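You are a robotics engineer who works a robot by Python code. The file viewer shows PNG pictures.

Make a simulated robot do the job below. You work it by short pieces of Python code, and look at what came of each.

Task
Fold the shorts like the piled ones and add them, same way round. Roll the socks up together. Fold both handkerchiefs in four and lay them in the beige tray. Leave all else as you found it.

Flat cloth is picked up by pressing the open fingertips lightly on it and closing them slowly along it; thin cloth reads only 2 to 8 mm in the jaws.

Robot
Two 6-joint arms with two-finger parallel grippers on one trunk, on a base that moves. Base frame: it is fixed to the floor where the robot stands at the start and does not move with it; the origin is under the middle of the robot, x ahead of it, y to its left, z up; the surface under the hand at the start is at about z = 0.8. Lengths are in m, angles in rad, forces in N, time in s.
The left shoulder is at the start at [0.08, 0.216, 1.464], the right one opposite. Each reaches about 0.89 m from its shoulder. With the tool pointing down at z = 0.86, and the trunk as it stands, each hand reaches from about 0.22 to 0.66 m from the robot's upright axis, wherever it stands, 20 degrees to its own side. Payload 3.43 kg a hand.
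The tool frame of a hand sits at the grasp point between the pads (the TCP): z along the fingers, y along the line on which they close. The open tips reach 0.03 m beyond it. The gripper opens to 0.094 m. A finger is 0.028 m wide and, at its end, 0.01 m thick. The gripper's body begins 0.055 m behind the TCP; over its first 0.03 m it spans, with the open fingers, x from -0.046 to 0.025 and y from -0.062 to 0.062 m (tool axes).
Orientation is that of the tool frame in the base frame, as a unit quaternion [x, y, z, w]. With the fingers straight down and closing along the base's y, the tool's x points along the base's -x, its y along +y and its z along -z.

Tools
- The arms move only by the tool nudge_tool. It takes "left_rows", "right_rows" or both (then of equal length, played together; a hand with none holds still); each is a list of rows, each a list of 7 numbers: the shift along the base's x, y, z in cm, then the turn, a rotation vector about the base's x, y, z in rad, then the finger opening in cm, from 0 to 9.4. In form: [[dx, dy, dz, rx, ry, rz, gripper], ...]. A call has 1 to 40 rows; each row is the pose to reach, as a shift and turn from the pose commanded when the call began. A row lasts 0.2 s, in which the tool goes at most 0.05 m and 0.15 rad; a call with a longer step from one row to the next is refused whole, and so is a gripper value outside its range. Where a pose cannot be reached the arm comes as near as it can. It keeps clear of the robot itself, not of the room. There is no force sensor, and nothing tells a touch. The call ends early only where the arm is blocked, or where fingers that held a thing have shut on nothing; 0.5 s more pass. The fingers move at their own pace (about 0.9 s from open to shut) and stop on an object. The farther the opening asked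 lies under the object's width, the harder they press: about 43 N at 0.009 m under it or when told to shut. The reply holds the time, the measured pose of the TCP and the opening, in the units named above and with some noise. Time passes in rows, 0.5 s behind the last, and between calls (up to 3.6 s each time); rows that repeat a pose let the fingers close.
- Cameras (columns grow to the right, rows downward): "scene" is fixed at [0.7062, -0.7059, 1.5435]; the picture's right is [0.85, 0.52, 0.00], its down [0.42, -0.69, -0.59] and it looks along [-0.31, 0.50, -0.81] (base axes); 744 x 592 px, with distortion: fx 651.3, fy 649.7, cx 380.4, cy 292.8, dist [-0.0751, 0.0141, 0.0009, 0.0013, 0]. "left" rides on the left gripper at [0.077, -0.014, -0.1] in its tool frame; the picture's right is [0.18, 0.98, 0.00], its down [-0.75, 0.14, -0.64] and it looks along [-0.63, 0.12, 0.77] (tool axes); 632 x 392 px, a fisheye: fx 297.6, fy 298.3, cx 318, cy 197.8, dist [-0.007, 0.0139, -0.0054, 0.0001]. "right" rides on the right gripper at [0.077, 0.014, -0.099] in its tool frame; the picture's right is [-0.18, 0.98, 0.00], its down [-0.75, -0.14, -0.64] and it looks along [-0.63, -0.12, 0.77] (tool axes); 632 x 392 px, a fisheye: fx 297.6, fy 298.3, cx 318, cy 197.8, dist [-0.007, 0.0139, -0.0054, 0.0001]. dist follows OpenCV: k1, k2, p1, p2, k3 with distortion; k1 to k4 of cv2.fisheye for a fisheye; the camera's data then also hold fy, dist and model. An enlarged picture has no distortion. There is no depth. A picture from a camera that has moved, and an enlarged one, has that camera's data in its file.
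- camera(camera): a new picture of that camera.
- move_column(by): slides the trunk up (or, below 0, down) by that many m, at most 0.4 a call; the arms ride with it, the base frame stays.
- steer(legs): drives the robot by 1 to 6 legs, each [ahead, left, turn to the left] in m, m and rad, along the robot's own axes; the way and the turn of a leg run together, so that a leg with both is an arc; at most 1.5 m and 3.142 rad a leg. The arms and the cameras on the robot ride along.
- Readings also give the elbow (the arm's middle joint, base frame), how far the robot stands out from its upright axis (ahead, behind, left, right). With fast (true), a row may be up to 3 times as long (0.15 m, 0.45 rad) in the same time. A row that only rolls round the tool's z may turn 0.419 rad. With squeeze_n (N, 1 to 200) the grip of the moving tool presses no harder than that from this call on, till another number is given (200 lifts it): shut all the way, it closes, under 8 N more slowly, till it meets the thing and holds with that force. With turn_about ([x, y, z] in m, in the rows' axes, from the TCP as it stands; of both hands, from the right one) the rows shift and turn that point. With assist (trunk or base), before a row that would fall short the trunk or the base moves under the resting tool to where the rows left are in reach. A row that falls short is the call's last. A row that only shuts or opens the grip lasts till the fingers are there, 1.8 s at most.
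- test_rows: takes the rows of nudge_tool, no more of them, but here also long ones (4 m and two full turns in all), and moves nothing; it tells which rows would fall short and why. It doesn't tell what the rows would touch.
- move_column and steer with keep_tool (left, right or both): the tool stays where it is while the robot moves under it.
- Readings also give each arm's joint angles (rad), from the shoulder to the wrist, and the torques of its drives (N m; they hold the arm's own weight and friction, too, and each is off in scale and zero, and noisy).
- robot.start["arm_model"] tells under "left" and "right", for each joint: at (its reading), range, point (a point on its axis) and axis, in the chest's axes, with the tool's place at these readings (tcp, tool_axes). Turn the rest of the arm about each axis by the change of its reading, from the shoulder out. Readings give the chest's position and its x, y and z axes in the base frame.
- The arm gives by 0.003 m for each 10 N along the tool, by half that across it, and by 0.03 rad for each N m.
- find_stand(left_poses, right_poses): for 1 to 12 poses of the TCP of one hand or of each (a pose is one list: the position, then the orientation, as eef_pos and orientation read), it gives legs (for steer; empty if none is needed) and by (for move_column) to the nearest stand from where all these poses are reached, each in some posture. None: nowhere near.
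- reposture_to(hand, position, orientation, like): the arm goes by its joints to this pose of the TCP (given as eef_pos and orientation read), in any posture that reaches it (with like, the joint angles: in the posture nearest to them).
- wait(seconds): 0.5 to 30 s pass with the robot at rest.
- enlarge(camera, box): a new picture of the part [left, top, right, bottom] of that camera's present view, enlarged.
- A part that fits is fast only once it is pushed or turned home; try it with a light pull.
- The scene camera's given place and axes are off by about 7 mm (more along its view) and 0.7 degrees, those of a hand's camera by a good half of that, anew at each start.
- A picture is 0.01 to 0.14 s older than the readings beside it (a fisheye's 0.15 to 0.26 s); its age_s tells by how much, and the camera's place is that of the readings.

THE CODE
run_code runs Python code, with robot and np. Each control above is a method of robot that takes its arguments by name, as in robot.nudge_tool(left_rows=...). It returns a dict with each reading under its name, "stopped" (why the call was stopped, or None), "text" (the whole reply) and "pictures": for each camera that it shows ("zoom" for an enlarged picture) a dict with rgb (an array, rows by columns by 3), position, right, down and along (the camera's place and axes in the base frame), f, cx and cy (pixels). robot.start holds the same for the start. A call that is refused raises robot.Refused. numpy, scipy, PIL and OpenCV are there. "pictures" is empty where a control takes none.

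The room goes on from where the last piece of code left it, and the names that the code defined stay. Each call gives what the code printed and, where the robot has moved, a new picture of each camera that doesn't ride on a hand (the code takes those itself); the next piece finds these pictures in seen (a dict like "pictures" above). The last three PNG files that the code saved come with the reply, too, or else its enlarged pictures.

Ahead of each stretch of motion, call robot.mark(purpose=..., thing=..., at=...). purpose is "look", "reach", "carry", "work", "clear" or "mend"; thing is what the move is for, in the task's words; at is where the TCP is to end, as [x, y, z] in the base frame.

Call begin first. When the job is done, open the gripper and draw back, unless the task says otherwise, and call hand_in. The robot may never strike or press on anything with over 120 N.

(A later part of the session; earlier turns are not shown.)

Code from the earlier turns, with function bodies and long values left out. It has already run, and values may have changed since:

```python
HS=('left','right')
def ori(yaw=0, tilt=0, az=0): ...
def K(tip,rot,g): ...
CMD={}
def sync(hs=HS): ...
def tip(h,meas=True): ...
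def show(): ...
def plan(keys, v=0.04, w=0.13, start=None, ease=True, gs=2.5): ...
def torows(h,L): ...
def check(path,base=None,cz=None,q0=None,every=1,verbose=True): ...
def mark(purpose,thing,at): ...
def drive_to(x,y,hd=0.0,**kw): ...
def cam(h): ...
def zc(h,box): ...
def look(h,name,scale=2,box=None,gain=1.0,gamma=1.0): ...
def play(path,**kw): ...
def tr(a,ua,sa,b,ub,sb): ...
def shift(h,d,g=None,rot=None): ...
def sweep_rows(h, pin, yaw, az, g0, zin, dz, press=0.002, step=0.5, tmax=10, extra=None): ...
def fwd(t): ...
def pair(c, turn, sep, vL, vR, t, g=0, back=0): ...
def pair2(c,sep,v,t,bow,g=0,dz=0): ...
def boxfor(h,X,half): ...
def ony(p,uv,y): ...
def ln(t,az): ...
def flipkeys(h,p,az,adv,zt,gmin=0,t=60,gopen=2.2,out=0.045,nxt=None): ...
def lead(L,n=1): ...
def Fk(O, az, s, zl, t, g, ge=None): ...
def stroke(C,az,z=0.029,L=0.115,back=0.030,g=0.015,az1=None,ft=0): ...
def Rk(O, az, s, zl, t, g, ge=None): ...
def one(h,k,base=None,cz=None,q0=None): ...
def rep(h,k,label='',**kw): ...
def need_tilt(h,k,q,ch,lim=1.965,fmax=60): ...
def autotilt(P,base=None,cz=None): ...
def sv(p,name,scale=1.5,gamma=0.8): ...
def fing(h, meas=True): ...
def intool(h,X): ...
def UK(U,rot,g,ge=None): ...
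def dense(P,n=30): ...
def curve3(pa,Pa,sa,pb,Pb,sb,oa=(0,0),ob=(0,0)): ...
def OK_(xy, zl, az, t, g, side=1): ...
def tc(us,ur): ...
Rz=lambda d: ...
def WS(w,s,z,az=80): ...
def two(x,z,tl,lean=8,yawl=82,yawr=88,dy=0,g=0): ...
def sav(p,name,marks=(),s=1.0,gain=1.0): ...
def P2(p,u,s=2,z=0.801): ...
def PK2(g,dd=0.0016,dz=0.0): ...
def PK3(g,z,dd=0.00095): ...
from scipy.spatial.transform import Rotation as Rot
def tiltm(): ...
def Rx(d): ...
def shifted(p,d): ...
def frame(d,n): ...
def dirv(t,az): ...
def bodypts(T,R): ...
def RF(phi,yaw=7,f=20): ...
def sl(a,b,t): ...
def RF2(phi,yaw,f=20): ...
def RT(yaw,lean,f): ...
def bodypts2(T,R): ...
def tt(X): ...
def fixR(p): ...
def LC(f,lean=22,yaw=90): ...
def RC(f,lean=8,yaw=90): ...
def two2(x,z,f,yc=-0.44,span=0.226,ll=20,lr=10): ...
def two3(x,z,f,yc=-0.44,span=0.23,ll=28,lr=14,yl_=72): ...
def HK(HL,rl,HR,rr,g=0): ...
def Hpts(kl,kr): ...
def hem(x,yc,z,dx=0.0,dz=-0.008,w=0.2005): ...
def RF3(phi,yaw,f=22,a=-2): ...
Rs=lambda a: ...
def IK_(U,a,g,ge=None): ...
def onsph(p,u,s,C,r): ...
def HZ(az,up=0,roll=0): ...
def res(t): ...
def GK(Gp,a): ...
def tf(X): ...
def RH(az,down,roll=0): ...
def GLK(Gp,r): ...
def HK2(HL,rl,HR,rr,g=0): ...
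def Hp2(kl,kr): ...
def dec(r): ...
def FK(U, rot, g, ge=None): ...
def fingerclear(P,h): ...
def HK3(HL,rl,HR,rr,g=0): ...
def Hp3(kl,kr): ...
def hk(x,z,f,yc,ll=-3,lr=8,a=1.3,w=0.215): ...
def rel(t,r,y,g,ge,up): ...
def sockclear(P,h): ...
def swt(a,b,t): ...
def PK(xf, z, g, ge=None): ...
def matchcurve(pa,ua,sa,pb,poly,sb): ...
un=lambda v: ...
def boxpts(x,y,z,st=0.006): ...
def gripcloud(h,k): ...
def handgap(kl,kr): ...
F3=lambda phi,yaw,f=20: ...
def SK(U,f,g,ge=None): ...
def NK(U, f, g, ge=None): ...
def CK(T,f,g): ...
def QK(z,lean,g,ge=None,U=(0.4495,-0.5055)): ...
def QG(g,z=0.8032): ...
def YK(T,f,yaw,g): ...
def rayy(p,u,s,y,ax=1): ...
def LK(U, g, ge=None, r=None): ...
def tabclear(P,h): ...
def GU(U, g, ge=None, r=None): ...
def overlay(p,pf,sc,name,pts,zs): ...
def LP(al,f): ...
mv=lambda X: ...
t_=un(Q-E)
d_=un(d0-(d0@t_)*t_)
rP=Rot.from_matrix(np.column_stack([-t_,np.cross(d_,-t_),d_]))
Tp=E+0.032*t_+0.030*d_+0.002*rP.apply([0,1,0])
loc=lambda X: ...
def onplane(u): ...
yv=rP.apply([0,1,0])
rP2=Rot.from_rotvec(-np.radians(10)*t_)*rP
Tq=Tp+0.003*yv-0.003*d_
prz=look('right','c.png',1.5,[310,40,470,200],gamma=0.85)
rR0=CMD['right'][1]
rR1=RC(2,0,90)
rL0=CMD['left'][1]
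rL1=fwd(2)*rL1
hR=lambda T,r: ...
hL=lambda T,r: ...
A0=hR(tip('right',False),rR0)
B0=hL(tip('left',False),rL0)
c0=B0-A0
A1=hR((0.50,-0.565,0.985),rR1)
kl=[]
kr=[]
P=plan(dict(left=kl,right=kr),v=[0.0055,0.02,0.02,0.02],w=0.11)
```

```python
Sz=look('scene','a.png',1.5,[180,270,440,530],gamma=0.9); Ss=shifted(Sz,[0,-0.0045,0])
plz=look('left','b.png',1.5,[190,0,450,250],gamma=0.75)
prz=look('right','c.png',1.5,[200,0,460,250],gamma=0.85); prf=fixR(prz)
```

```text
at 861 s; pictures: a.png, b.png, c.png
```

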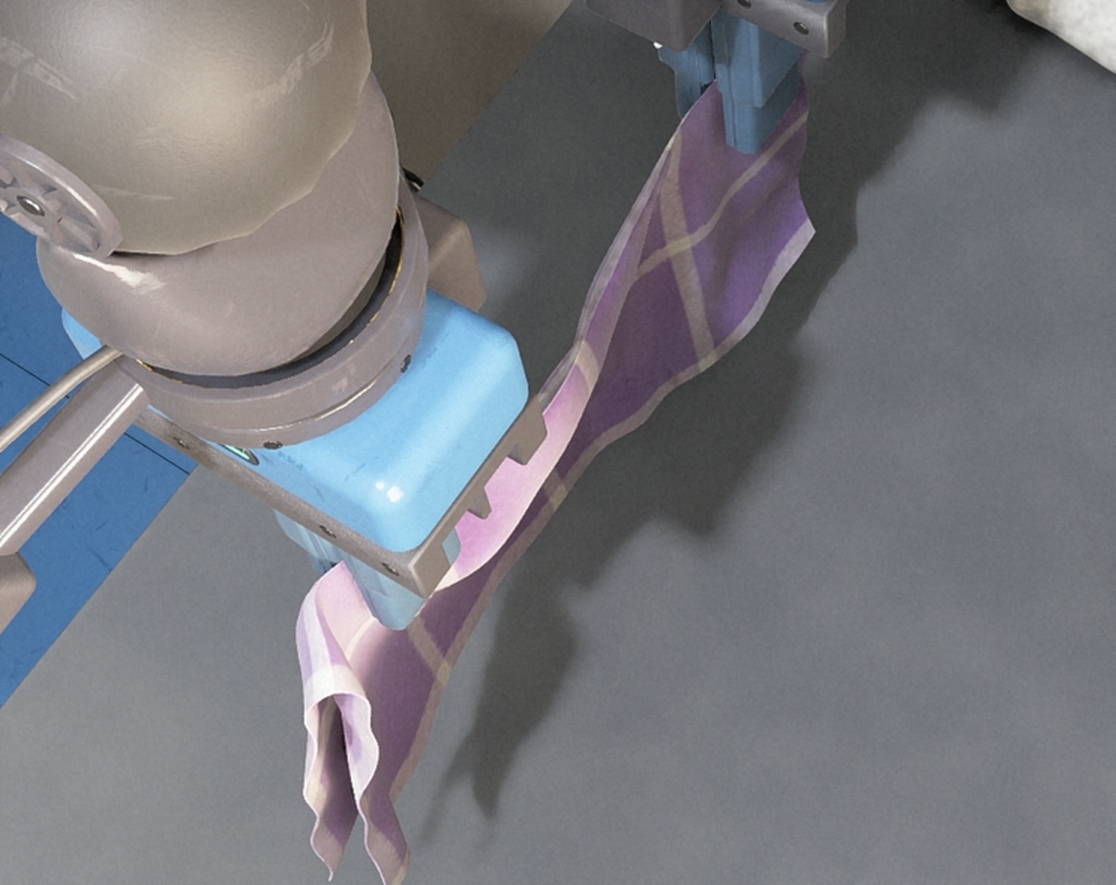

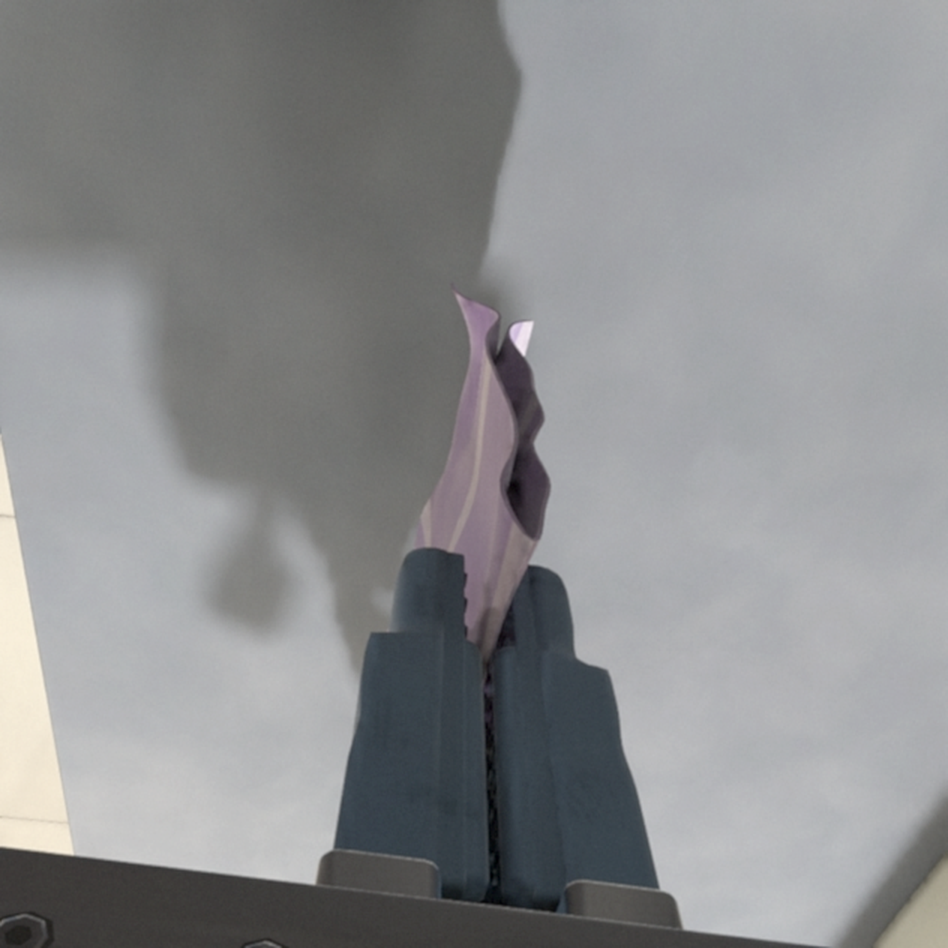

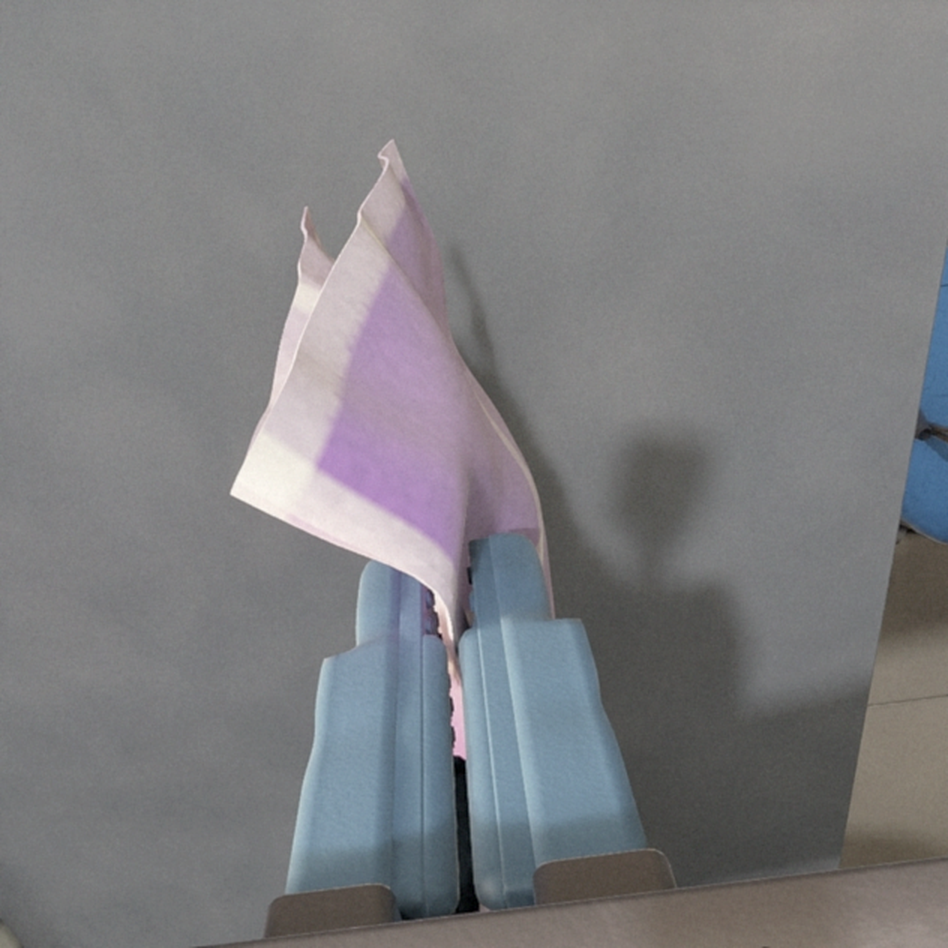

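```python
for n,u in [('left clamp',(716,82)),('quarter',(682,125)),('centre',(580,350)),('right clamp',(342,563))]:
    print(n,[np.round(rayy(Ss,u,1.5,x,0),3) for x in (0.49,0.50)])
print('R end',tr(Ss,(340,695),1.5,prf,(231,494),1.5),'corners',tr(Ss,(331,880),1.5,prf,(392,140),1.5),tr(Ss,(403,884),1.5,prf,(305,207),1.5))
print('L corner',tr(Ss,(815,232),1.5,plz,(532,321),1.5))
print(np.round(F3(34,12).as_matrix().T,2),np.round(F3(0,14).as_matrix().T,2))
LV=lambda f: fwd(f)*Rz(-90)*RT(0,0,0)
for B,cz in [((0.0,-0.90,-0.014),1.45),((0.0,-0.90,-0.014),1.40),((0.01,-0.92,-0.014),1.42)]:
    print(B,cz)
    check({'left':[K((0.565,-0.766,0.93),LV(2),0),K((0.455,-0.768,0.85),LV(45),0)],'right':[K((0.565,-0.946,0.93),RC(2,0,90),0),K((0.452,-0.946,0.818),RC(33,0,90),0)]},base=B,cz=cz)
    check({'left':[K((0.50,-0.755,0.84),RT(0,58,0),0),K((0.50,-0.86,0.92),F3(0,14),0),K((0.50,-0.985,0.815),F3(34,12),0)]},base=B,cz=cz)
```

```text
left clamp [array([ 0.49 , -0.391,  0.996]), array([ 0.5  , -0.406,  1.021])]
quarter [array([ 0.49 , -0.41 ,  0.997]), array([ 0.5  , -0.424,  1.022])]
centre [array([ 0.49 , -0.472,  0.951]), array([ 0.5  , -0.483,  0.978])]
right clamp [array([ 0.49 , -0.577,  1.001]), array([ 0.5  , -0.583,  1.026])]
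R end (array([ 0.5181, -0.6085,  1.0193]), np.float64(0.0006)) corners (array([ 0.5021, -0.6288,  0.8851]), np.float64(0.0)) (array([ 0.5232, -0.6204,  0.893 ]), np.float64(0.0006))
L corner (array([ 0.5117, -0.3617,  0.8834]), np.float64(0.0017))
[[-0.92 -0.   -0.39]
 [-0.21  0.85  0.49]
 [ 0.33  0.53 -0.78]] [[-0.91 -0.26 -0.33]
 [-0.24  0.97 -0.08]
 [ 0.34  0.01 -0.94]]
(0.0, -0.9, -0.014) 1.45
 0 | l [-0.15  0.36  1.45 -0.01 -1.78 -1.40] e0.000 wall0.187 sill0.13 tab0.207 | r [-0.36  0.45  1.32 -0.01 -1.73 -1.23] e0.000 wall0.187 sill0.13 tab0.207 | gap 0.076
 1 | l [-0.37 -0.34  1.78 -0.41 -0.73 -0.98] e0.000 wall0.352 sill0.33 tab0.071 | r [-0.62 -0.13  1.60 -0.38 -1.01 -0.84] e0.000 wall0.352 sill0.32 tab0.059 | gap 0.076
 0 | l [ 0.32  0.35  0.82  0.94 -1.60 -0.50] e0.000 wall0.263 sill0.22 tab0.037 | gap 0.314
 1 | l [-0.47  0.08  1.77 -0.16 -1.53  0.72] e0.000 wall0.305 sill0.25 tab0.188 | gap 0.129
 2 | l [-0.88  0.77  0.22 -0.66 -1.25  1.29] e0.016 wall0.311 sill0.28 tab0.063 | gap -0.006
(0.0, -0.9, -0.014) 1.4
 0 | l [-0.15  0.39  1.56 -0.01 -1.92 -1.40] e0.000 wall0.187 sill0.13 tab0.207 | r [-0.36  0.47  1.44 -0.01 -1.88 -1.23] e0.000 wall0.187 sill0.13 tab0.207 | gap 0.076
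 1 | l [-0.37 -0.37  1.95 -0.35 -0.87 -1.06] e0.000 wall0.352 sill0.33 tab0.071 | r [-0.62 -0.15  1.77 -0.35 -1.15 -0.90] e0.000 wall0.352 sill0.32 tab0.059 | gap 0.076
 0 | l [ 0.32  0.27  1.11  0.96 -1.72 -0.32] e0.000 wall0.263 sill0.22 tab0.037 | gap 0.304
 1 | l [-0.47  0.11  1.89 -0.17 -1.68  0.70] e0.000 wall0.305 sill0.25 tab0.188 | gap 0.122
 2 | l [-0.88  0.69  0.53 -0.64 -1.49  1.16] e0.000 wall0.304 sill0.27 tab0.052 | gap -0.023
(0.01, -0.92, -0.014) 1.42
 0 | l [-0.12  0.34  1.57 -0.00 -1.88 -1.44] e0.000 wall0.187 sill0.13 tab0.207 | r [-0.40  0.45  1.40 -0.01 -1.82 -1.19] e0.000 wall0.187 sill0.13 tab0.207 | gap 0.076
 1 | l [-0.29 -0.41  1.91 -0.31 -0.77 -1.12] e0.000 wall0.352 sill0.33 tab0.071 | r [-0.69 -0.14  1.69 -0.39 -1.12 -0.80] e0.000 wall0.352 sill0.32 tab0.059 | gap 0.076
 0 | l [ 0.37  0.28  1.03  0.93 -1.72 -0.41] e0.000 wall0.263 sill0.22 tab0.037 | gap 0.329
 1 | l [-0.43  0.04  1.90 -0.15 -1.63  0.67] e0.000 wall0.305 sill0.25 tab0.188 | gap 0.148
 2 | l [-0.87  0.60  0.61 -0.64 -1.49  1.15] e0.000 wall0.304 sill0.27 tab0.052 | gap 0.005
at 861 s; pictures: none, as the robot has not moved
```

```python
mark('carry','purple handkerchief',K((0.452,-0.946,0.818),RC(33,0,90),0)[0])
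r=drive_to(-0.02,-0.775,-0.014); print(r.get('stopped'))
for h in HS: CMD[h]=(CMD[h][0],CMD[h][1],0.0)
show()
```

```text
None
left tip [ 0.5959 -0.7709  0.9849] err mm [0. 0. 0.] rot 0.000 open 0.0061 q [-0.363, 0.625, 0.0, 1.016, -0.012, -1.613, -1.199] tau [-0.61, 19.15, 1.23, 8.6, -0.05, 0.03, 0.1]
right tip [ 0.5945 -0.9452  0.9844] err mm [0. 0. 0.] rot 0.000 open 0.0061 q [-0.108, 0.51, 0.0, 1.213, 0.0, -1.686, -1.478] tau [-0.43, 14.92, -0.25, 4.78, -0.07, 0.09, -0.15]
t 863.4 base [-0.0226, -0.7766, -0.01] chest [-0.0156, -0.7798, 1.508]
at 863 s; pictures: scene
```

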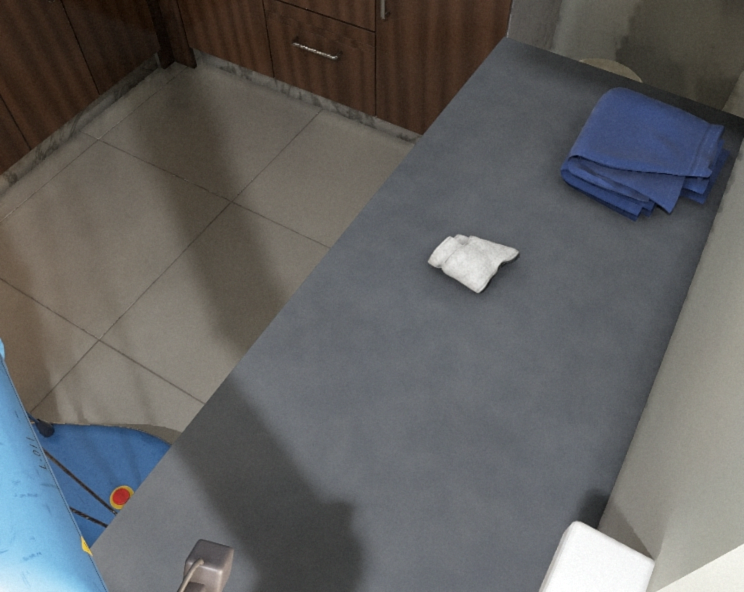

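```python
pl=look('left','a.png',2,gamma=0.9); pr=look('right','b.png',2); prF=fixR(pr)
```

```text
at 865 s; pictures: a.png, b.png
```

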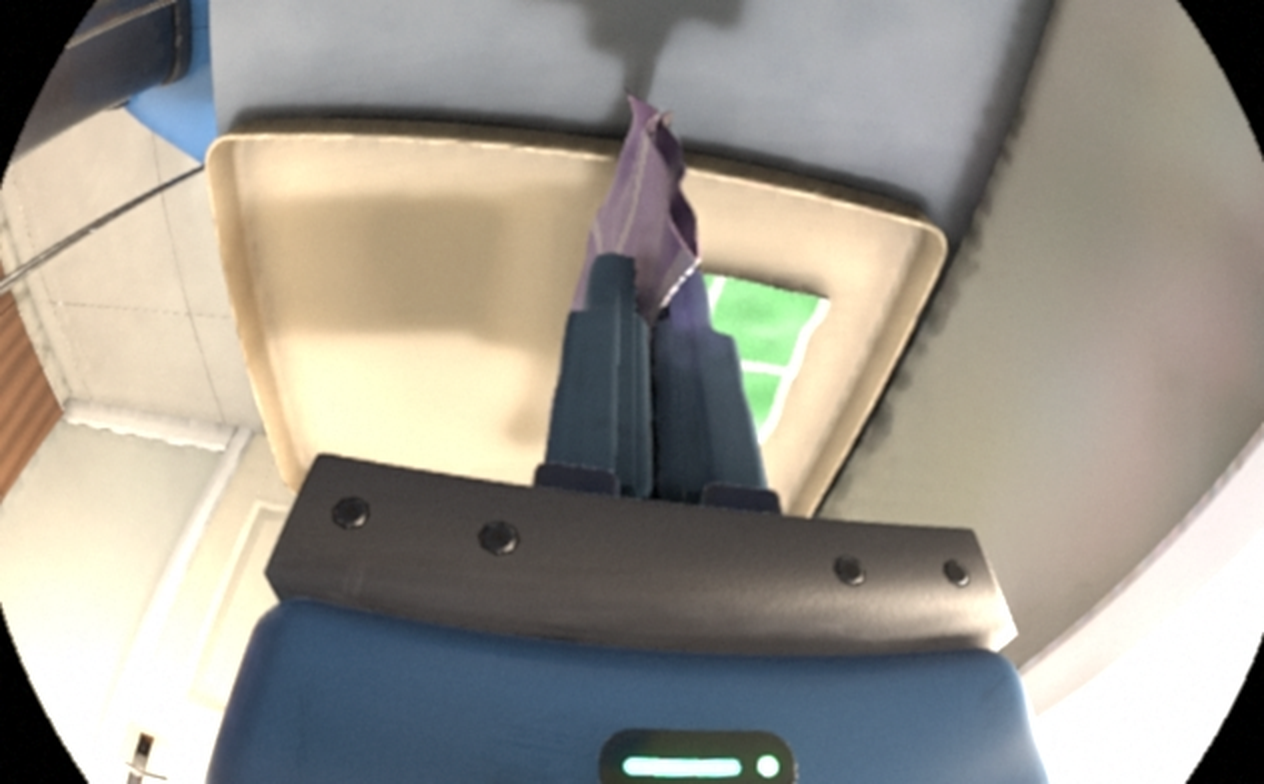

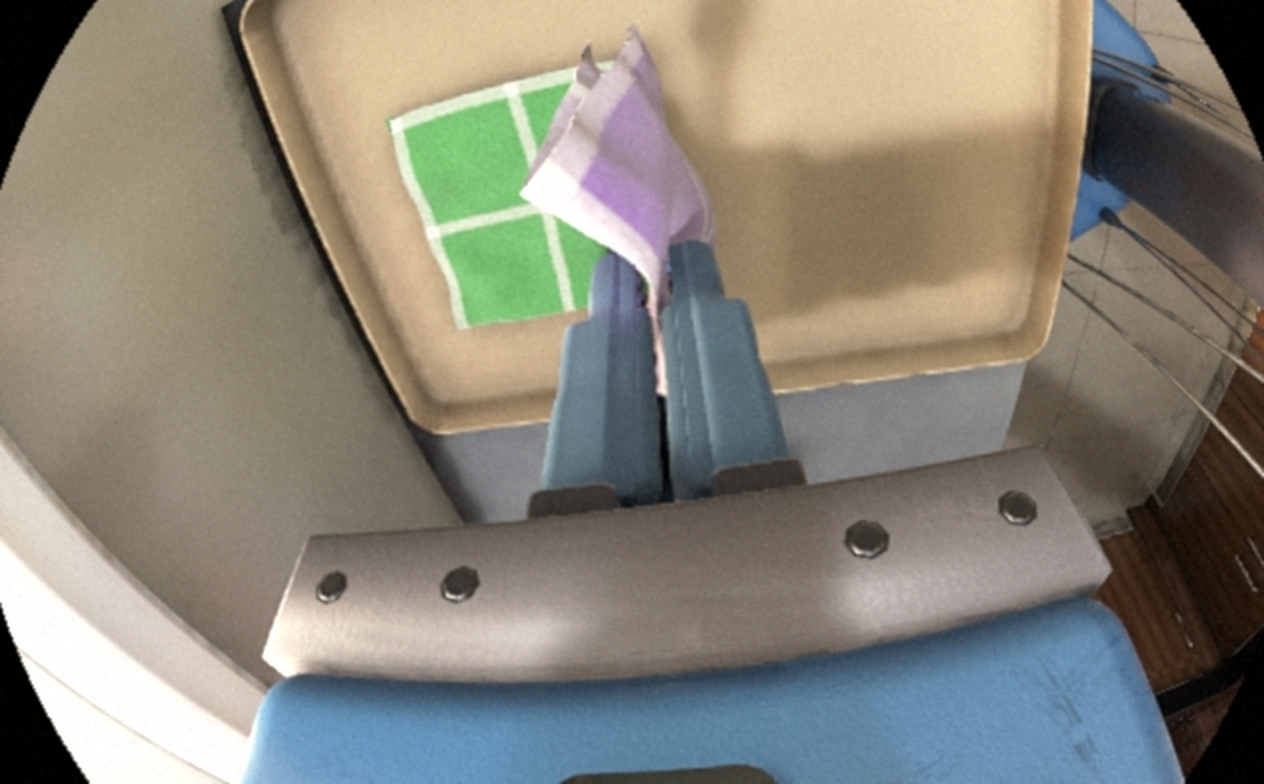

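```python
print('green far-left corner',tr(pl,(830,298),2,prF,(461,327),2))
print('tray near-left',tr(pl,(211,145),2,prF,(1040,354),2),'far-left',tr(pl,(941,234),2,prF,(425,431),2))
for z in (0.833,0.837):
    print(z,'L left rim',[np.round(P2(pl,u,2,z),4)[:2] for u in [(300,134),(450,139),(600,155),(750,183)]])
    print(z,'R left rim',[np.round(P2(prF,u,2,z),4)[:2] for u in [(1000,363),(900,376),(790,392),(500,428)]])
    print(z,'near rim',[np.round(P2(pl,u,2,z),4)[:2] for u in [(210,200),(235,320),(275,460)]],[np.round(P2(prF,u,2,z),4)[:2] for u in [(1052,320),(1078,200),(1092,20)]])
print('green',[np.round(P2(prF,u,2,0.808),3)[:2] for u in [(388,122),(461,327),(610,62)]],np.round(P2(pl,(705,275),2,0.808),3))
print('floor edges',[np.round(P2(prF,u,2,0.803),3)[:2] for u in [(1020,320),(1050,150),(1060,20),(900,348)]])
```

```text
green far-left corner (array([ 0.7335, -0.8417,  0.8134]), np.float64(0.0012))
tray near-left (array([ 0.3637, -0.782 ,  0.8348]), np.float64(0.0043)) far-left (array([ 0.7789, -0.7775,  0.8331]), np.float64(0.0039))
0.833 L left rim [array([ 0.4264, -0.7758]), array([ 0.5082, -0.775 ]), array([ 0.5817, -0.7747]), array([ 0.657 , -0.7754])]
0.833 R left rim [array([ 0.3888, -0.7749]), array([ 0.4629, -0.7745]), array([ 0.536 , -0.7724]), array([ 0.7277, -0.7706])]
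0.833 near rim [array([ 0.3617, -0.8148]), array([ 0.3631, -0.8972]), array([ 0.3634, -1.0253])] [array([ 0.3541, -0.8058]), array([ 0.3533, -0.8904]), array([ 0.3562, -0.9958])]
0.837 L left rim [array([ 0.4285, -0.7746]), array([ 0.5092, -0.7738]), array([ 0.5816, -0.7735]), array([ 0.6558, -0.7742])]
0.837 R left rim [array([ 0.3916, -0.7784]), array([ 0.4645, -0.778 ]), array([ 0.5366, -0.7759]), array([ 0.7256, -0.7741])]
0.837 near rim [array([ 0.3647, -0.813 ]), array([ 0.3661, -0.8942]), array([ 0.3664, -1.0205])] [array([ 0.3573, -0.8089]), array([ 0.3565, -0.8923]), array([ 0.3594, -0.9962])]
green [array([ 0.735, -0.977]), array([ 0.738, -0.838]), array([ 0.61 , -0.979])] [ 0.653 -0.844  0.808]
floor edges [array([ 0.359, -0.786]), array([ 0.358, -0.911]), array([ 0.357, -0.991]), array([ 0.453, -0.773])]
at 865 s; pictures: none, as the robot has not moved
```

```python
yl,yr=-0.767,-0.946
LL=lambda x,z,f,g=0,y=None: K((x,yl if y is None else y,z),LV(f),g)
RR=lambda x,z,f,g=0,y=None: K((x,yr if y is None else y,z),RC(f,0,90),g)
kl=[LL(0.585,0.950,2),LL(0.560,0.920,3),LL(0.520,0.889,12)]; kr=[RR(0.585,0.947,2),RR(0.560,0.915,3),RR(0.520,0.879,10)]
P=plan(dict(left=kl,right=kr),v=0.014,w=0.07); print(len(P['left'])); q=check(P,every=3)
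mark('carry','purple handkerchief',RR(0.456,0.820,33)[0])
print(play(P)); show()
plz=look('left','a.png',1.5,[190,0,470,250],gamma=0.85); prz=look('right','b.png',1.5,[170,0,450,250]); prf=fixR(prz)
```

```text
11
 0 | l [-0.37  0.65  0.94 -0.01 -1.56 -1.20] e0.000 wall0.157 sill0.10 tab0.255 | r [-0.10  0.52  1.16  0.00 -1.65 -1.48] e0.000 wall0.158 sill0.10 tab0.253 | gap 0.072
 3 | l [-0.37  0.61  0.91 -0.01 -1.48 -1.19] e0.000 wall0.172 sill0.11 tab0.219 | r [-0.10  0.48  1.11 -0.00 -1.55 -1.48] e0.000 wall0.171 sill0.11 tab0.216 | gap 0.075
 6 | l [-0.40  0.50  1.01 -0.03 -1.43 -1.16] e0.000 wall0.202 sill0.14 tab0.189 | r [-0.11  0.38  1.18 -0.01 -1.49 -1.47] e0.000 wall0.202 sill0.14 tab0.184 | gap 0.075
 9 | l [-0.44  0.34  1.18 -0.08 -1.34 -1.11] e0.000 wall0.244 sill0.19 tab0.162 | r [-0.12  0.23  1.30 -0.02 -1.38 -1.46] e0.000 wall0.240 sill0.19 tab0.154 | gap 0.075
10 | l [-0.45  0.31  1.20 -0.10 -1.33 -1.09] e0.000 wall0.252 sill0.20 tab0.157 | r [-0.12  0.21  1.32 -0.02 -1.35 -1.46] e0.000 wall0.248 sill0.19 tab0.149 | gap 0.075
True
left tip [ 0.5187 -0.7633  0.8898] err mm [-1.3  3.7  0.8] rot 0.005 open 0.0061 q [-0.449, 0.279, 0.0, 1.25, -0.091, -1.337, -1.093] tau [-0.83, 14.42, 1.17, 8.45, -0.09, 0.34, 0.12]
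right tip [ 0.5181 -0.9428  0.8811] err mm [-1.9  3.2  2.1] rot 0.003 open 0.0061 q [-0.133, 0.188, 0.0, 1.351, -0.021, -1.365, -1.452] tau [0.36, 9.9, -0.21, 5.02, -0.05, 0.36, -0.17]
t 868.7 base [-0.0173, -0.7748, -0.012] chest [-0.0176, -0.7741, 1.508]
at 870 s; pictures: scene, a.png, b.png
```

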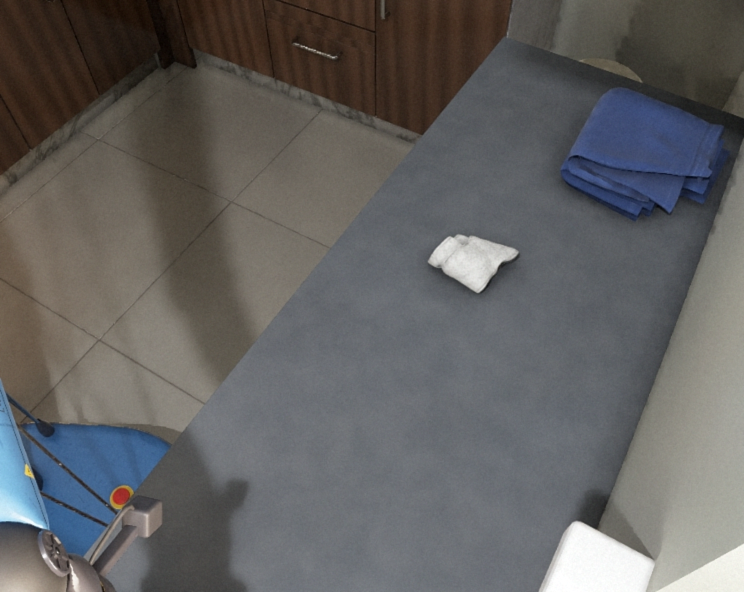

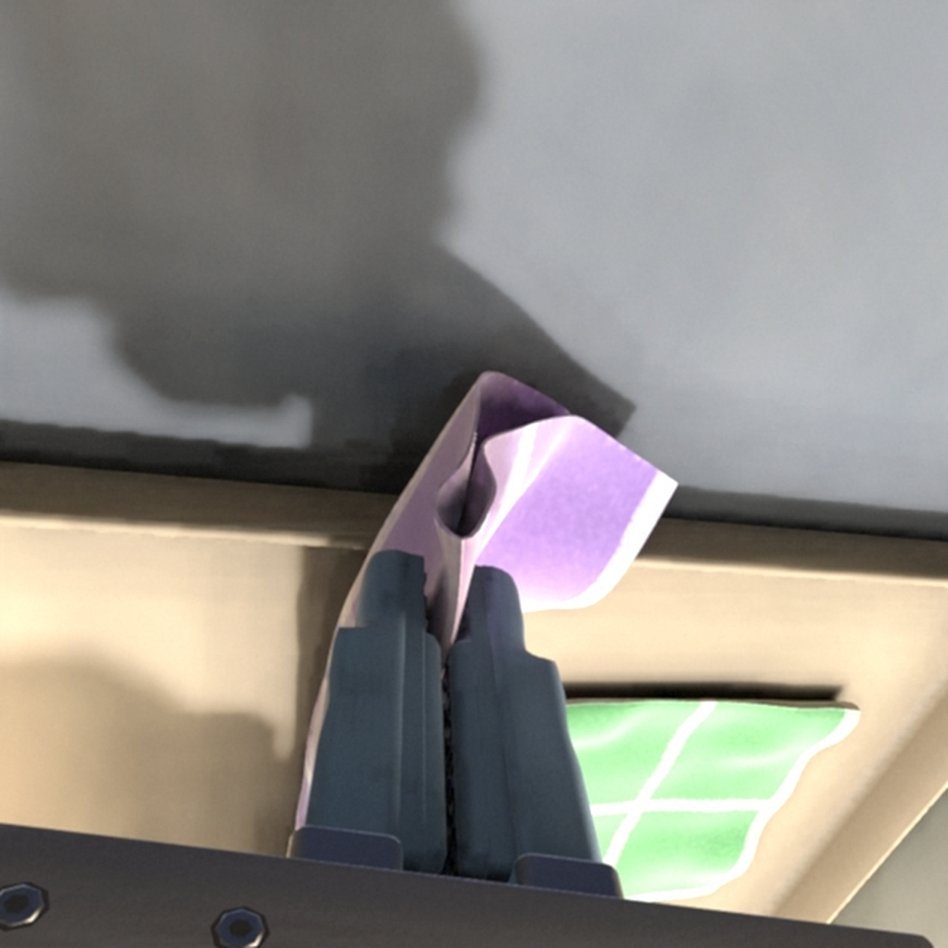

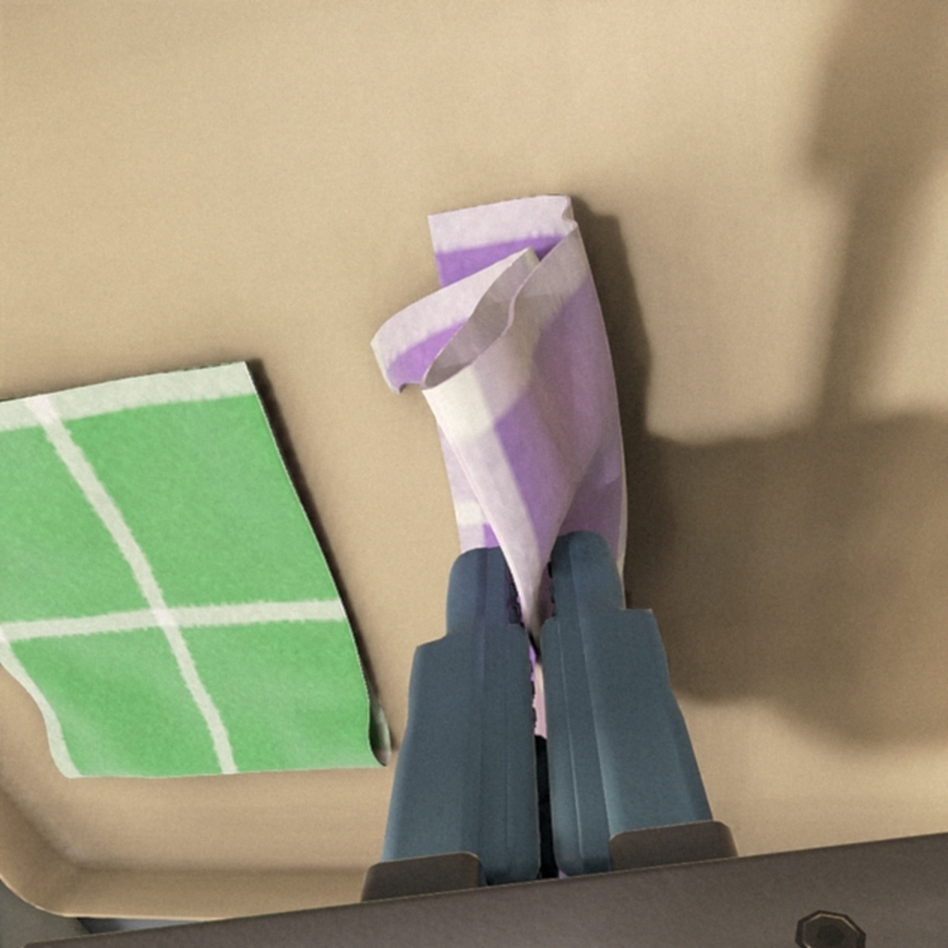

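```python
sync()
for h in HS: CMD[h]=(CMD[h][0],CMD[h][1],0.0)
prz=look('right','b.png',1.5,[265,45,365,160]); prf=fixR(prz)
pl=look('left','a.png',2,gamma=0.9)
print(P2(fixR(cam('right')),(0,0),1,0.8) is not None)
```

```text
True
at 875 s; pictures: b.png, a.png
```

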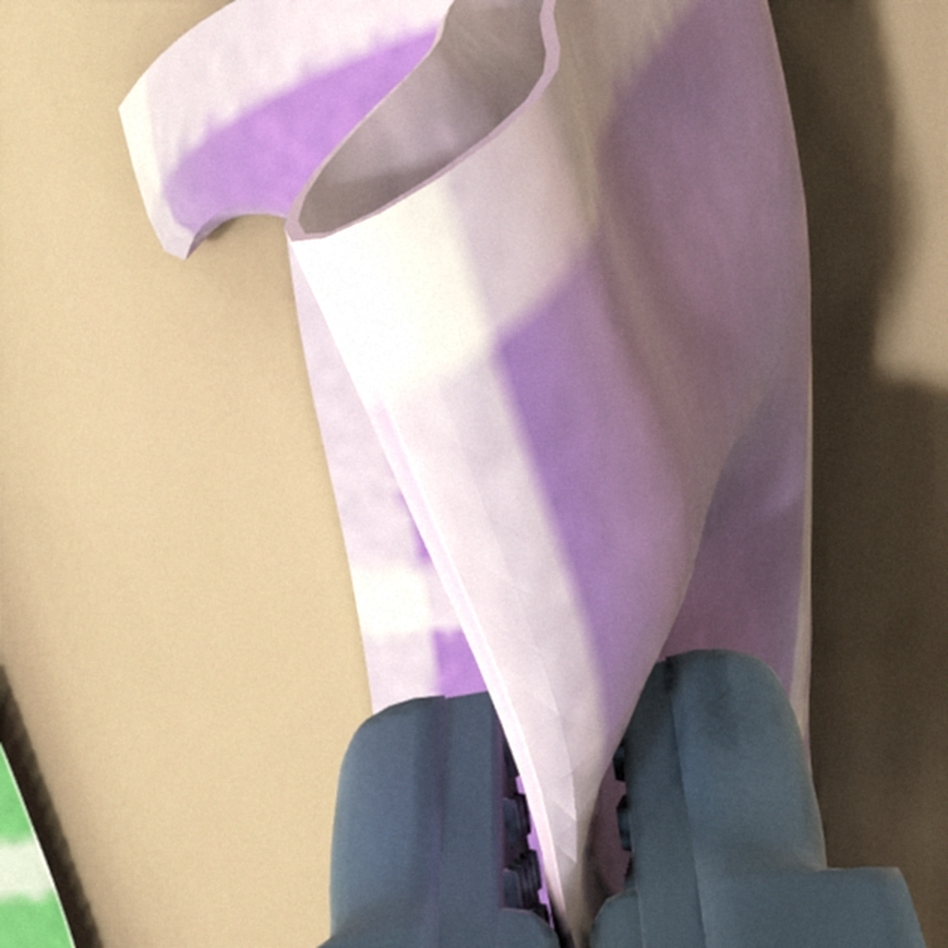

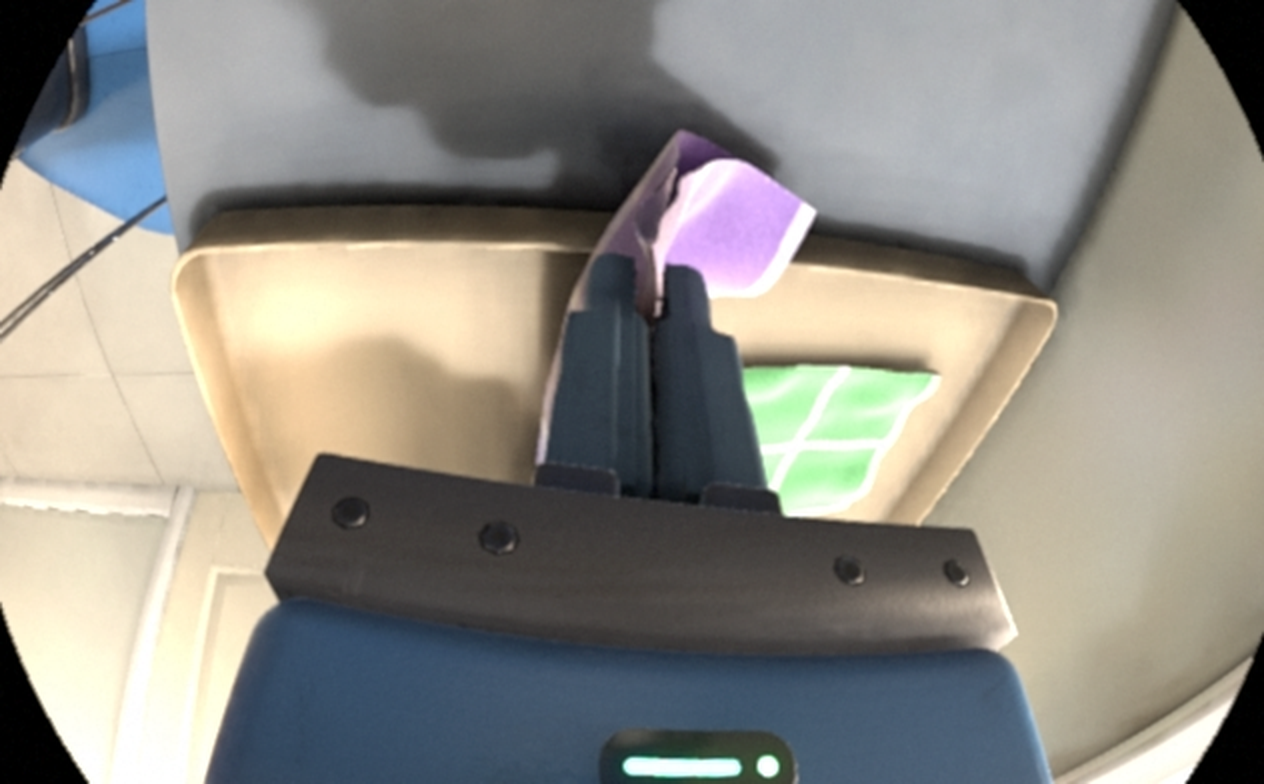

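```python
yl,yr=-0.763,-0.943
kl=[LL(0.482,0.868,28),LL(0.451,0.852,45)]; kr=[RR(0.481,0.848,22),RR(0.450,0.821,33)]
P=plan(dict(left=kl,right=kr),v=0.012,w=0.08); print(len(P['left'])); q=check(P,every=3)
def trayclear(P,h,x0=0.359,y1=-0.7705,y0=-1.075):
    o=[]
    for k in P[h]:
        X=gripcloud(h,k); dz=np.maximum(X[:,2]-0.836,0)
        dy=np.maximum(0,np.maximum(X[:,1]-y1,y0-X[:,1])); dx=np.maximum(0,x0-X[:,0])
        dn=np.sqrt(np.maximum(0,np.abs(X[:,0]-x0-0.003)-0.003)**2+dy**2+dz**2)
        dl=np.sqrt(np.maximum(0,np.abs(X[:,1]-y1+0.002)-0.002)**2+dx**2+dz**2)
        dr=np.sqrt(np.maximum(0,np.abs(X[:,1]-y0-0.004)-0.006)**2+dx**2+dz**2)
        o.append(round(1000*float(min(dn.min(),dl.min(),dr.min(),(X[:,2]-0.803).min())),1))
    return o
print(trayclear(P,'left'),trayclear(P,'right'))
mark('carry','purple handkerchief',kr[-1][0])
if min(trayclear(P,'left')+trayclear(P,'right'))>3:
    print(play(P)); show()
    plz=look('left','a.png',1.5,[190,0,470,250],gamma=0.85); prz=look('right','b.png',1.5,[170,0,450,250]); prf=fixR(prz)
```

```text
10
 0 | l [-0.46  0.25  1.27 -0.11 -1.31 -1.08] e0.000 wall0.261 sill0.21 tab0.154 | r [-0.13  0.16  1.37 -0.03 -1.34 -1.45] e0.000 wall0.257 sill0.20 tab0.146 | gap 0.076
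 3 | l [-0.53  0.11  1.38 -0.23 -1.14 -0.97] e0.000 wall0.303 sill0.25 tab0.129 | r [-0.15  0.03  1.45 -0.05 -1.15 -1.42] e0.000 wall0.294 sill0.24 tab0.118 | gap 0.077
 6 | l [-0.63 -0.01  1.41 -0.43 -0.94 -0.75] e0.000 wall0.335 sill0.30 tab0.100 | r [-0.17 -0.09  1.47 -0.09 -0.93 -1.38] e0.000 wall0.331 sill0.29 tab0.089 | gap 0.078
 9 | l [-0.73 -0.09  1.37 -0.74 -0.80 -0.43] e0.000 wall0.356 sill0.34 tab0.073 | r [-0.19 -0.18  1.45 -0.15 -0.72 -1.30] e0.000 wall0.354 sill0.32 tab0.062 | gap 0.078
[48.1, 42.8, 37.6, 32.6, 27.7, 22.9, 18.2, 13.6, 9.2, 6.8] [71.7, 64.4, 57.2, 50.0, 42.9, 35.7, 28.7, 21.7, 14.7, 10.9]
True
left tip [ 0.4512 -0.7634  0.852 ] err mm [ 0.2 -0.4  0. ] rot 0.004 open 0.0061 q [-0.733, -0.087, 0.0, 1.372, -0.735, -0.801, -0.429] tau [-0.62, 6.52, 0.99, 8.69, -0.49, 0.26, 0.05]
right tip [ 0.4497 -0.9427  0.8205] err mm [-0.3  0.3 -0.5] rot 0.006 open 0.0061 q [-0.197, -0.173, 0.0, 1.452, -0.148, -0.717, -1.302] tau [0.24, 4.64, -0.07, 4.78, -0.09, 0.87, -0.2]
t 877.8 base [-0.0173, -0.7748, -0.012] chest [-0.0173, -0.7742, 1.508]
at 879 s; pictures: scene, a.png, b.png
```

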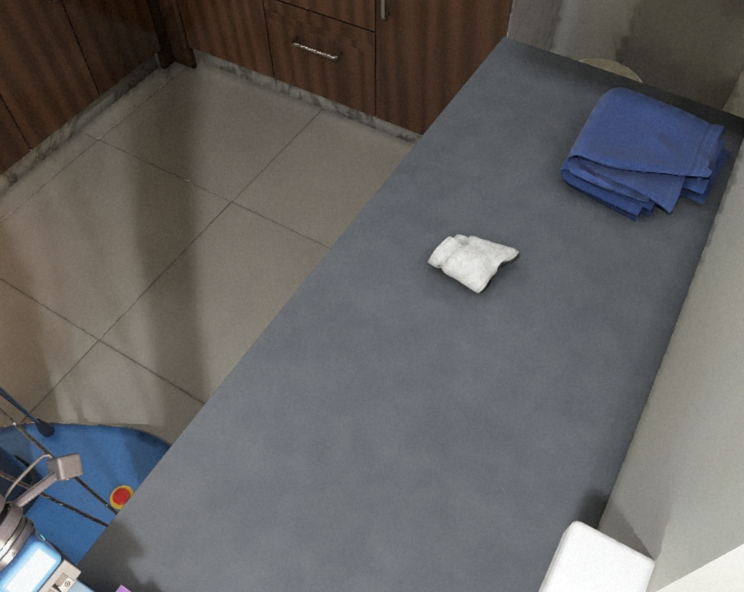

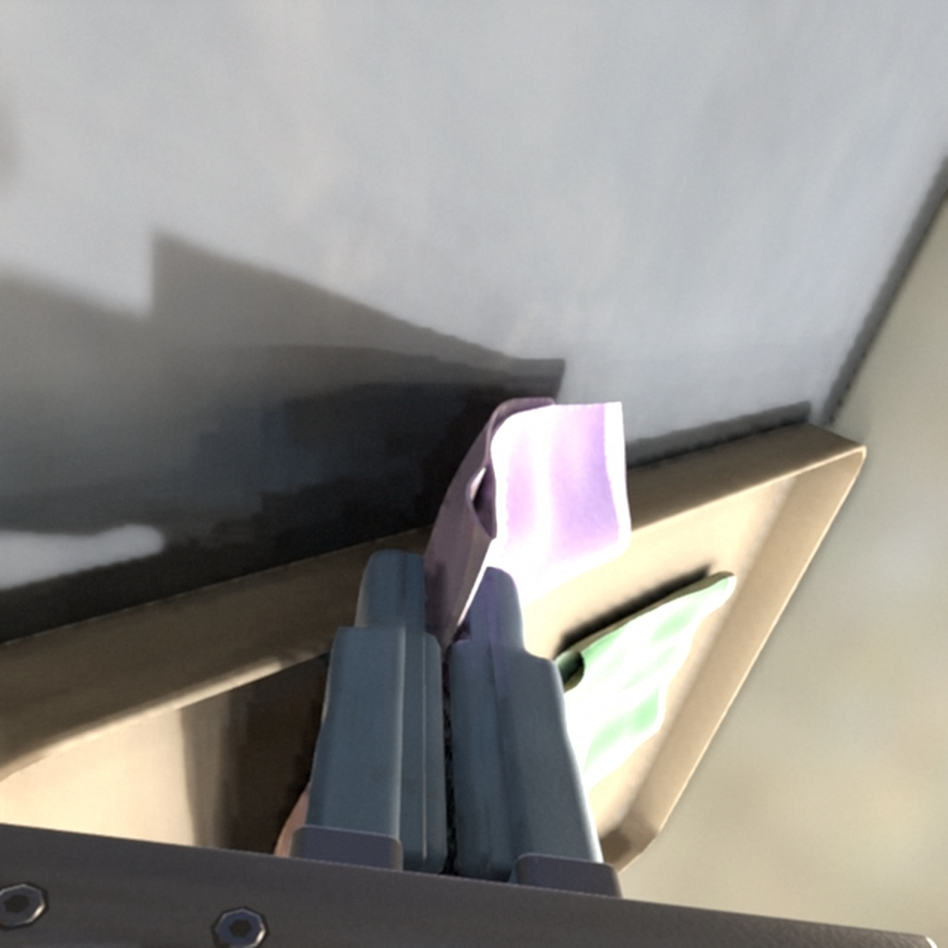

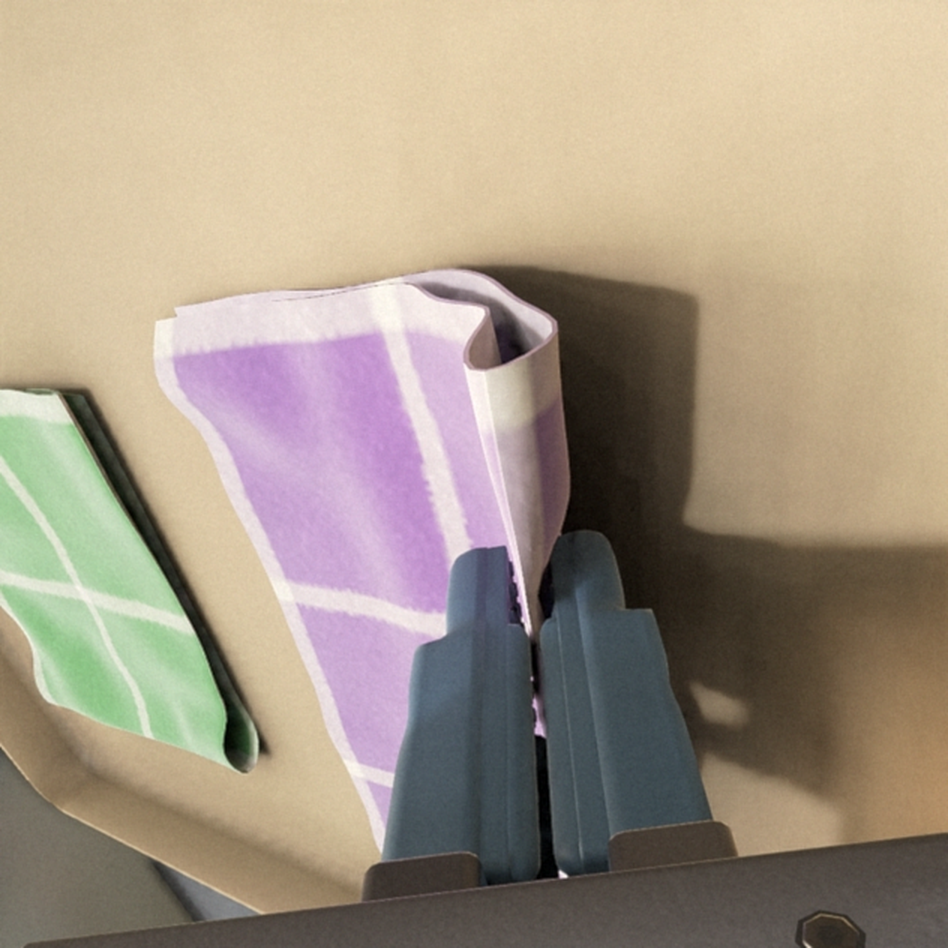

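```python
def NL(U,f,g,ge=None):
    r=LV(f); ge=g if ge is None else ge
    return K(np.array(U)+r.apply([0,1,0])*ge/200,r,g)
UR0=np.array([0.447,-0.943,0.819]); UL0=np.array([0.449,-0.763,0.850])
Rpk=ori(45,14,0); rE=RT(0,42,4)
kr=[NK(UR0+[-0.002,0,0],33,2.0,1.8),NK(UR0+[-0.030,0,0.002],33,2.4),K((0.418,-0.955,0.872),RC(30,0,88),2.6),K((0.385,-1.05,0.955),sl(RC(30,0,88),Rpk,0.55),3.0),K((0.37,-1.12,1.0),Rpk,3.2)]
kl=[NL(UL0+[-0.002,0,0],45,2.0,1.8),NL(UL0+[-0.030,0,0.001],45,2.4),K((0.418,-0.752,0.885),sl(LV(45),rE,0.1),2.6),K((0.445,-0.715,0.905),sl(LV(45),rE,0.55),3.0),K((0.485,-0.70,0.90),rE,3.4)]
P=plan(dict(left=kl,right=kr),v=[0.005,0.009,0.02,0.03,0.03],w=0.13,gs=0.7); print(len(P['left'])); q=check(P,every=3)
print(trayclear(P,'left'),trayclear(P,'right'))
mark('clear','purple handkerchief',kl[-1][0])
if min(trayclear(P,'left')+trayclear(P,'right'))>3:
    print(play(P)); show()
    pl=look('left','a.png',2,gamma=0.9); pr=look('right','b.png',2); prF=fixR(pr)
```

```text
25
 0 | l [-0.73 -0.09  1.37 -0.73 -0.80 -0.43] e0.000 wall0.353 sill0.34 tab0.074 | r [-0.19 -0.17  1.45 -0.15 -0.72 -1.30] e0.000 wall0.352 sill0.32 tab0.063 | gap 0.078
 3 | l [-0.73 -0.09  1.39 -0.72 -0.81 -0.45] e0.000 wall0.347 sill0.33 tab0.078 | r [-0.19 -0.18  1.47 -0.15 -0.73 -1.31] e0.000 wall0.344 sill0.32 tab0.066 | gap 0.078
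 6 | l [-0.79 -0.15  1.47 -0.71 -0.87 -0.40] e0.000 wall0.372 sill0.35 tab0.084 | r [-0.21 -0.25  1.55 -0.16 -0.75 -1.28] e0.000 wall0.369 sill0.34 tab0.072 | gap 0.079
 9 | l [-0.69 -0.18  1.66 -0.44 -1.01 -0.47] e0.000 wall0.376 sill0.34 tab0.126 | r [-0.14 -0.30  1.79 -0.08 -0.99 -1.33] e0.000 wall0.377 sill0.34 tab0.130 | gap 0.112
12 | l [-0.51 -0.15  1.73 -0.14 -1.15 -0.49] e0.000 wall0.365 sill0.32 tab0.155 | r [-0.00 -0.32  1.94 -0.02 -1.17 -1.33] e0.000 wall0.390 sill0.34 tab0.171 | gap 0.176
15 | l [-0.32 -0.08  1.70  0.12 -1.28 -0.45] e0.000 wall0.349 sill0.29 tab0.174 | r [ 0.16 -0.31  2.04  0.04 -1.34 -1.34] e0.000 wall0.402 sill0.35 tab0.205 | gap 0.242
18 | l [-0.16  0.00  1.60  0.35 -1.37 -0.35] e0.000 wall0.329 sill0.27 tab0.165 | r [ 0.29 -0.28  2.10  0.07 -1.50 -1.32] e0.000 wall0.410 sill0.35 tab0.232 | gap 0.303
21 | l [-0.03  0.09  1.44  0.57 -1.42 -0.23] e0.000 wall0.304 sill0.25 tab0.146 | r [ 0.39 -0.22  2.12  0.10 -1.63 -1.28] e0.000 wall0.415 sill0.36 tab0.254 | gap 0.311
24 | l [ 0.05  0.16  1.26  0.74 -1.42 -0.13] e0.000 wall0.286 sill0.23 tab0.126 | r [ 0.46 -0.17  2.12  0.11 -1.73 -1.23] e0.000 wall0.416 sill0.36 tab0.269 | gap 0.325
[7.7, 7.0, 6.1, 5.8, 6.1, 6.5, 9.3, 21.6, 34.3, 41.2, 47.9, 54.4, 60.6, 66.4, 71.5, 75.8, 78.9, 81.4, 84.0, 86.7, 86.2, 83.9, 81.5, 79.0, 77.5] [11.4, 10.6, 9.9, 9.7, 10.2, 11.0, 14.5, 22.1, 35.5, 44.4, 52.6, 62.1, 72.2, 82.2, 92.0, 101.1, 109.4, 117.3, 124.9, 132.2, 139.2, 146.1, 152.6, 158.4, 161.3]
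True
left tip [ 0.4854 -0.7005  0.9002] err mm [ 0.4 -0.5  0.2] rot 0.004 open 0.0321 q [0.056, 0.161, 0.0, 1.269, 0.742, -1.424, -0.122] tau [-0.81, 11.32, 1.33, 7.98, 0.86, -0.14, 0.15]
right tip [ 0.3701 -1.1197  0.9998] err mm [ 0.1  0.3 -0.2] rot 0.005 open 0.0325 q [0.449, -0.169, 0.0, 2.119, 0.105, -1.728, -1.222] tau [-0.36, 4.42, -0.12, 4.99, -0.04, 0.5, -0.15]
t 884.4 base [-0.0173, -0.7748, -0.012] chest [-0.0175, -0.7742, 1.508]
at 884 s; pictures: scene, a.png, b.png
```

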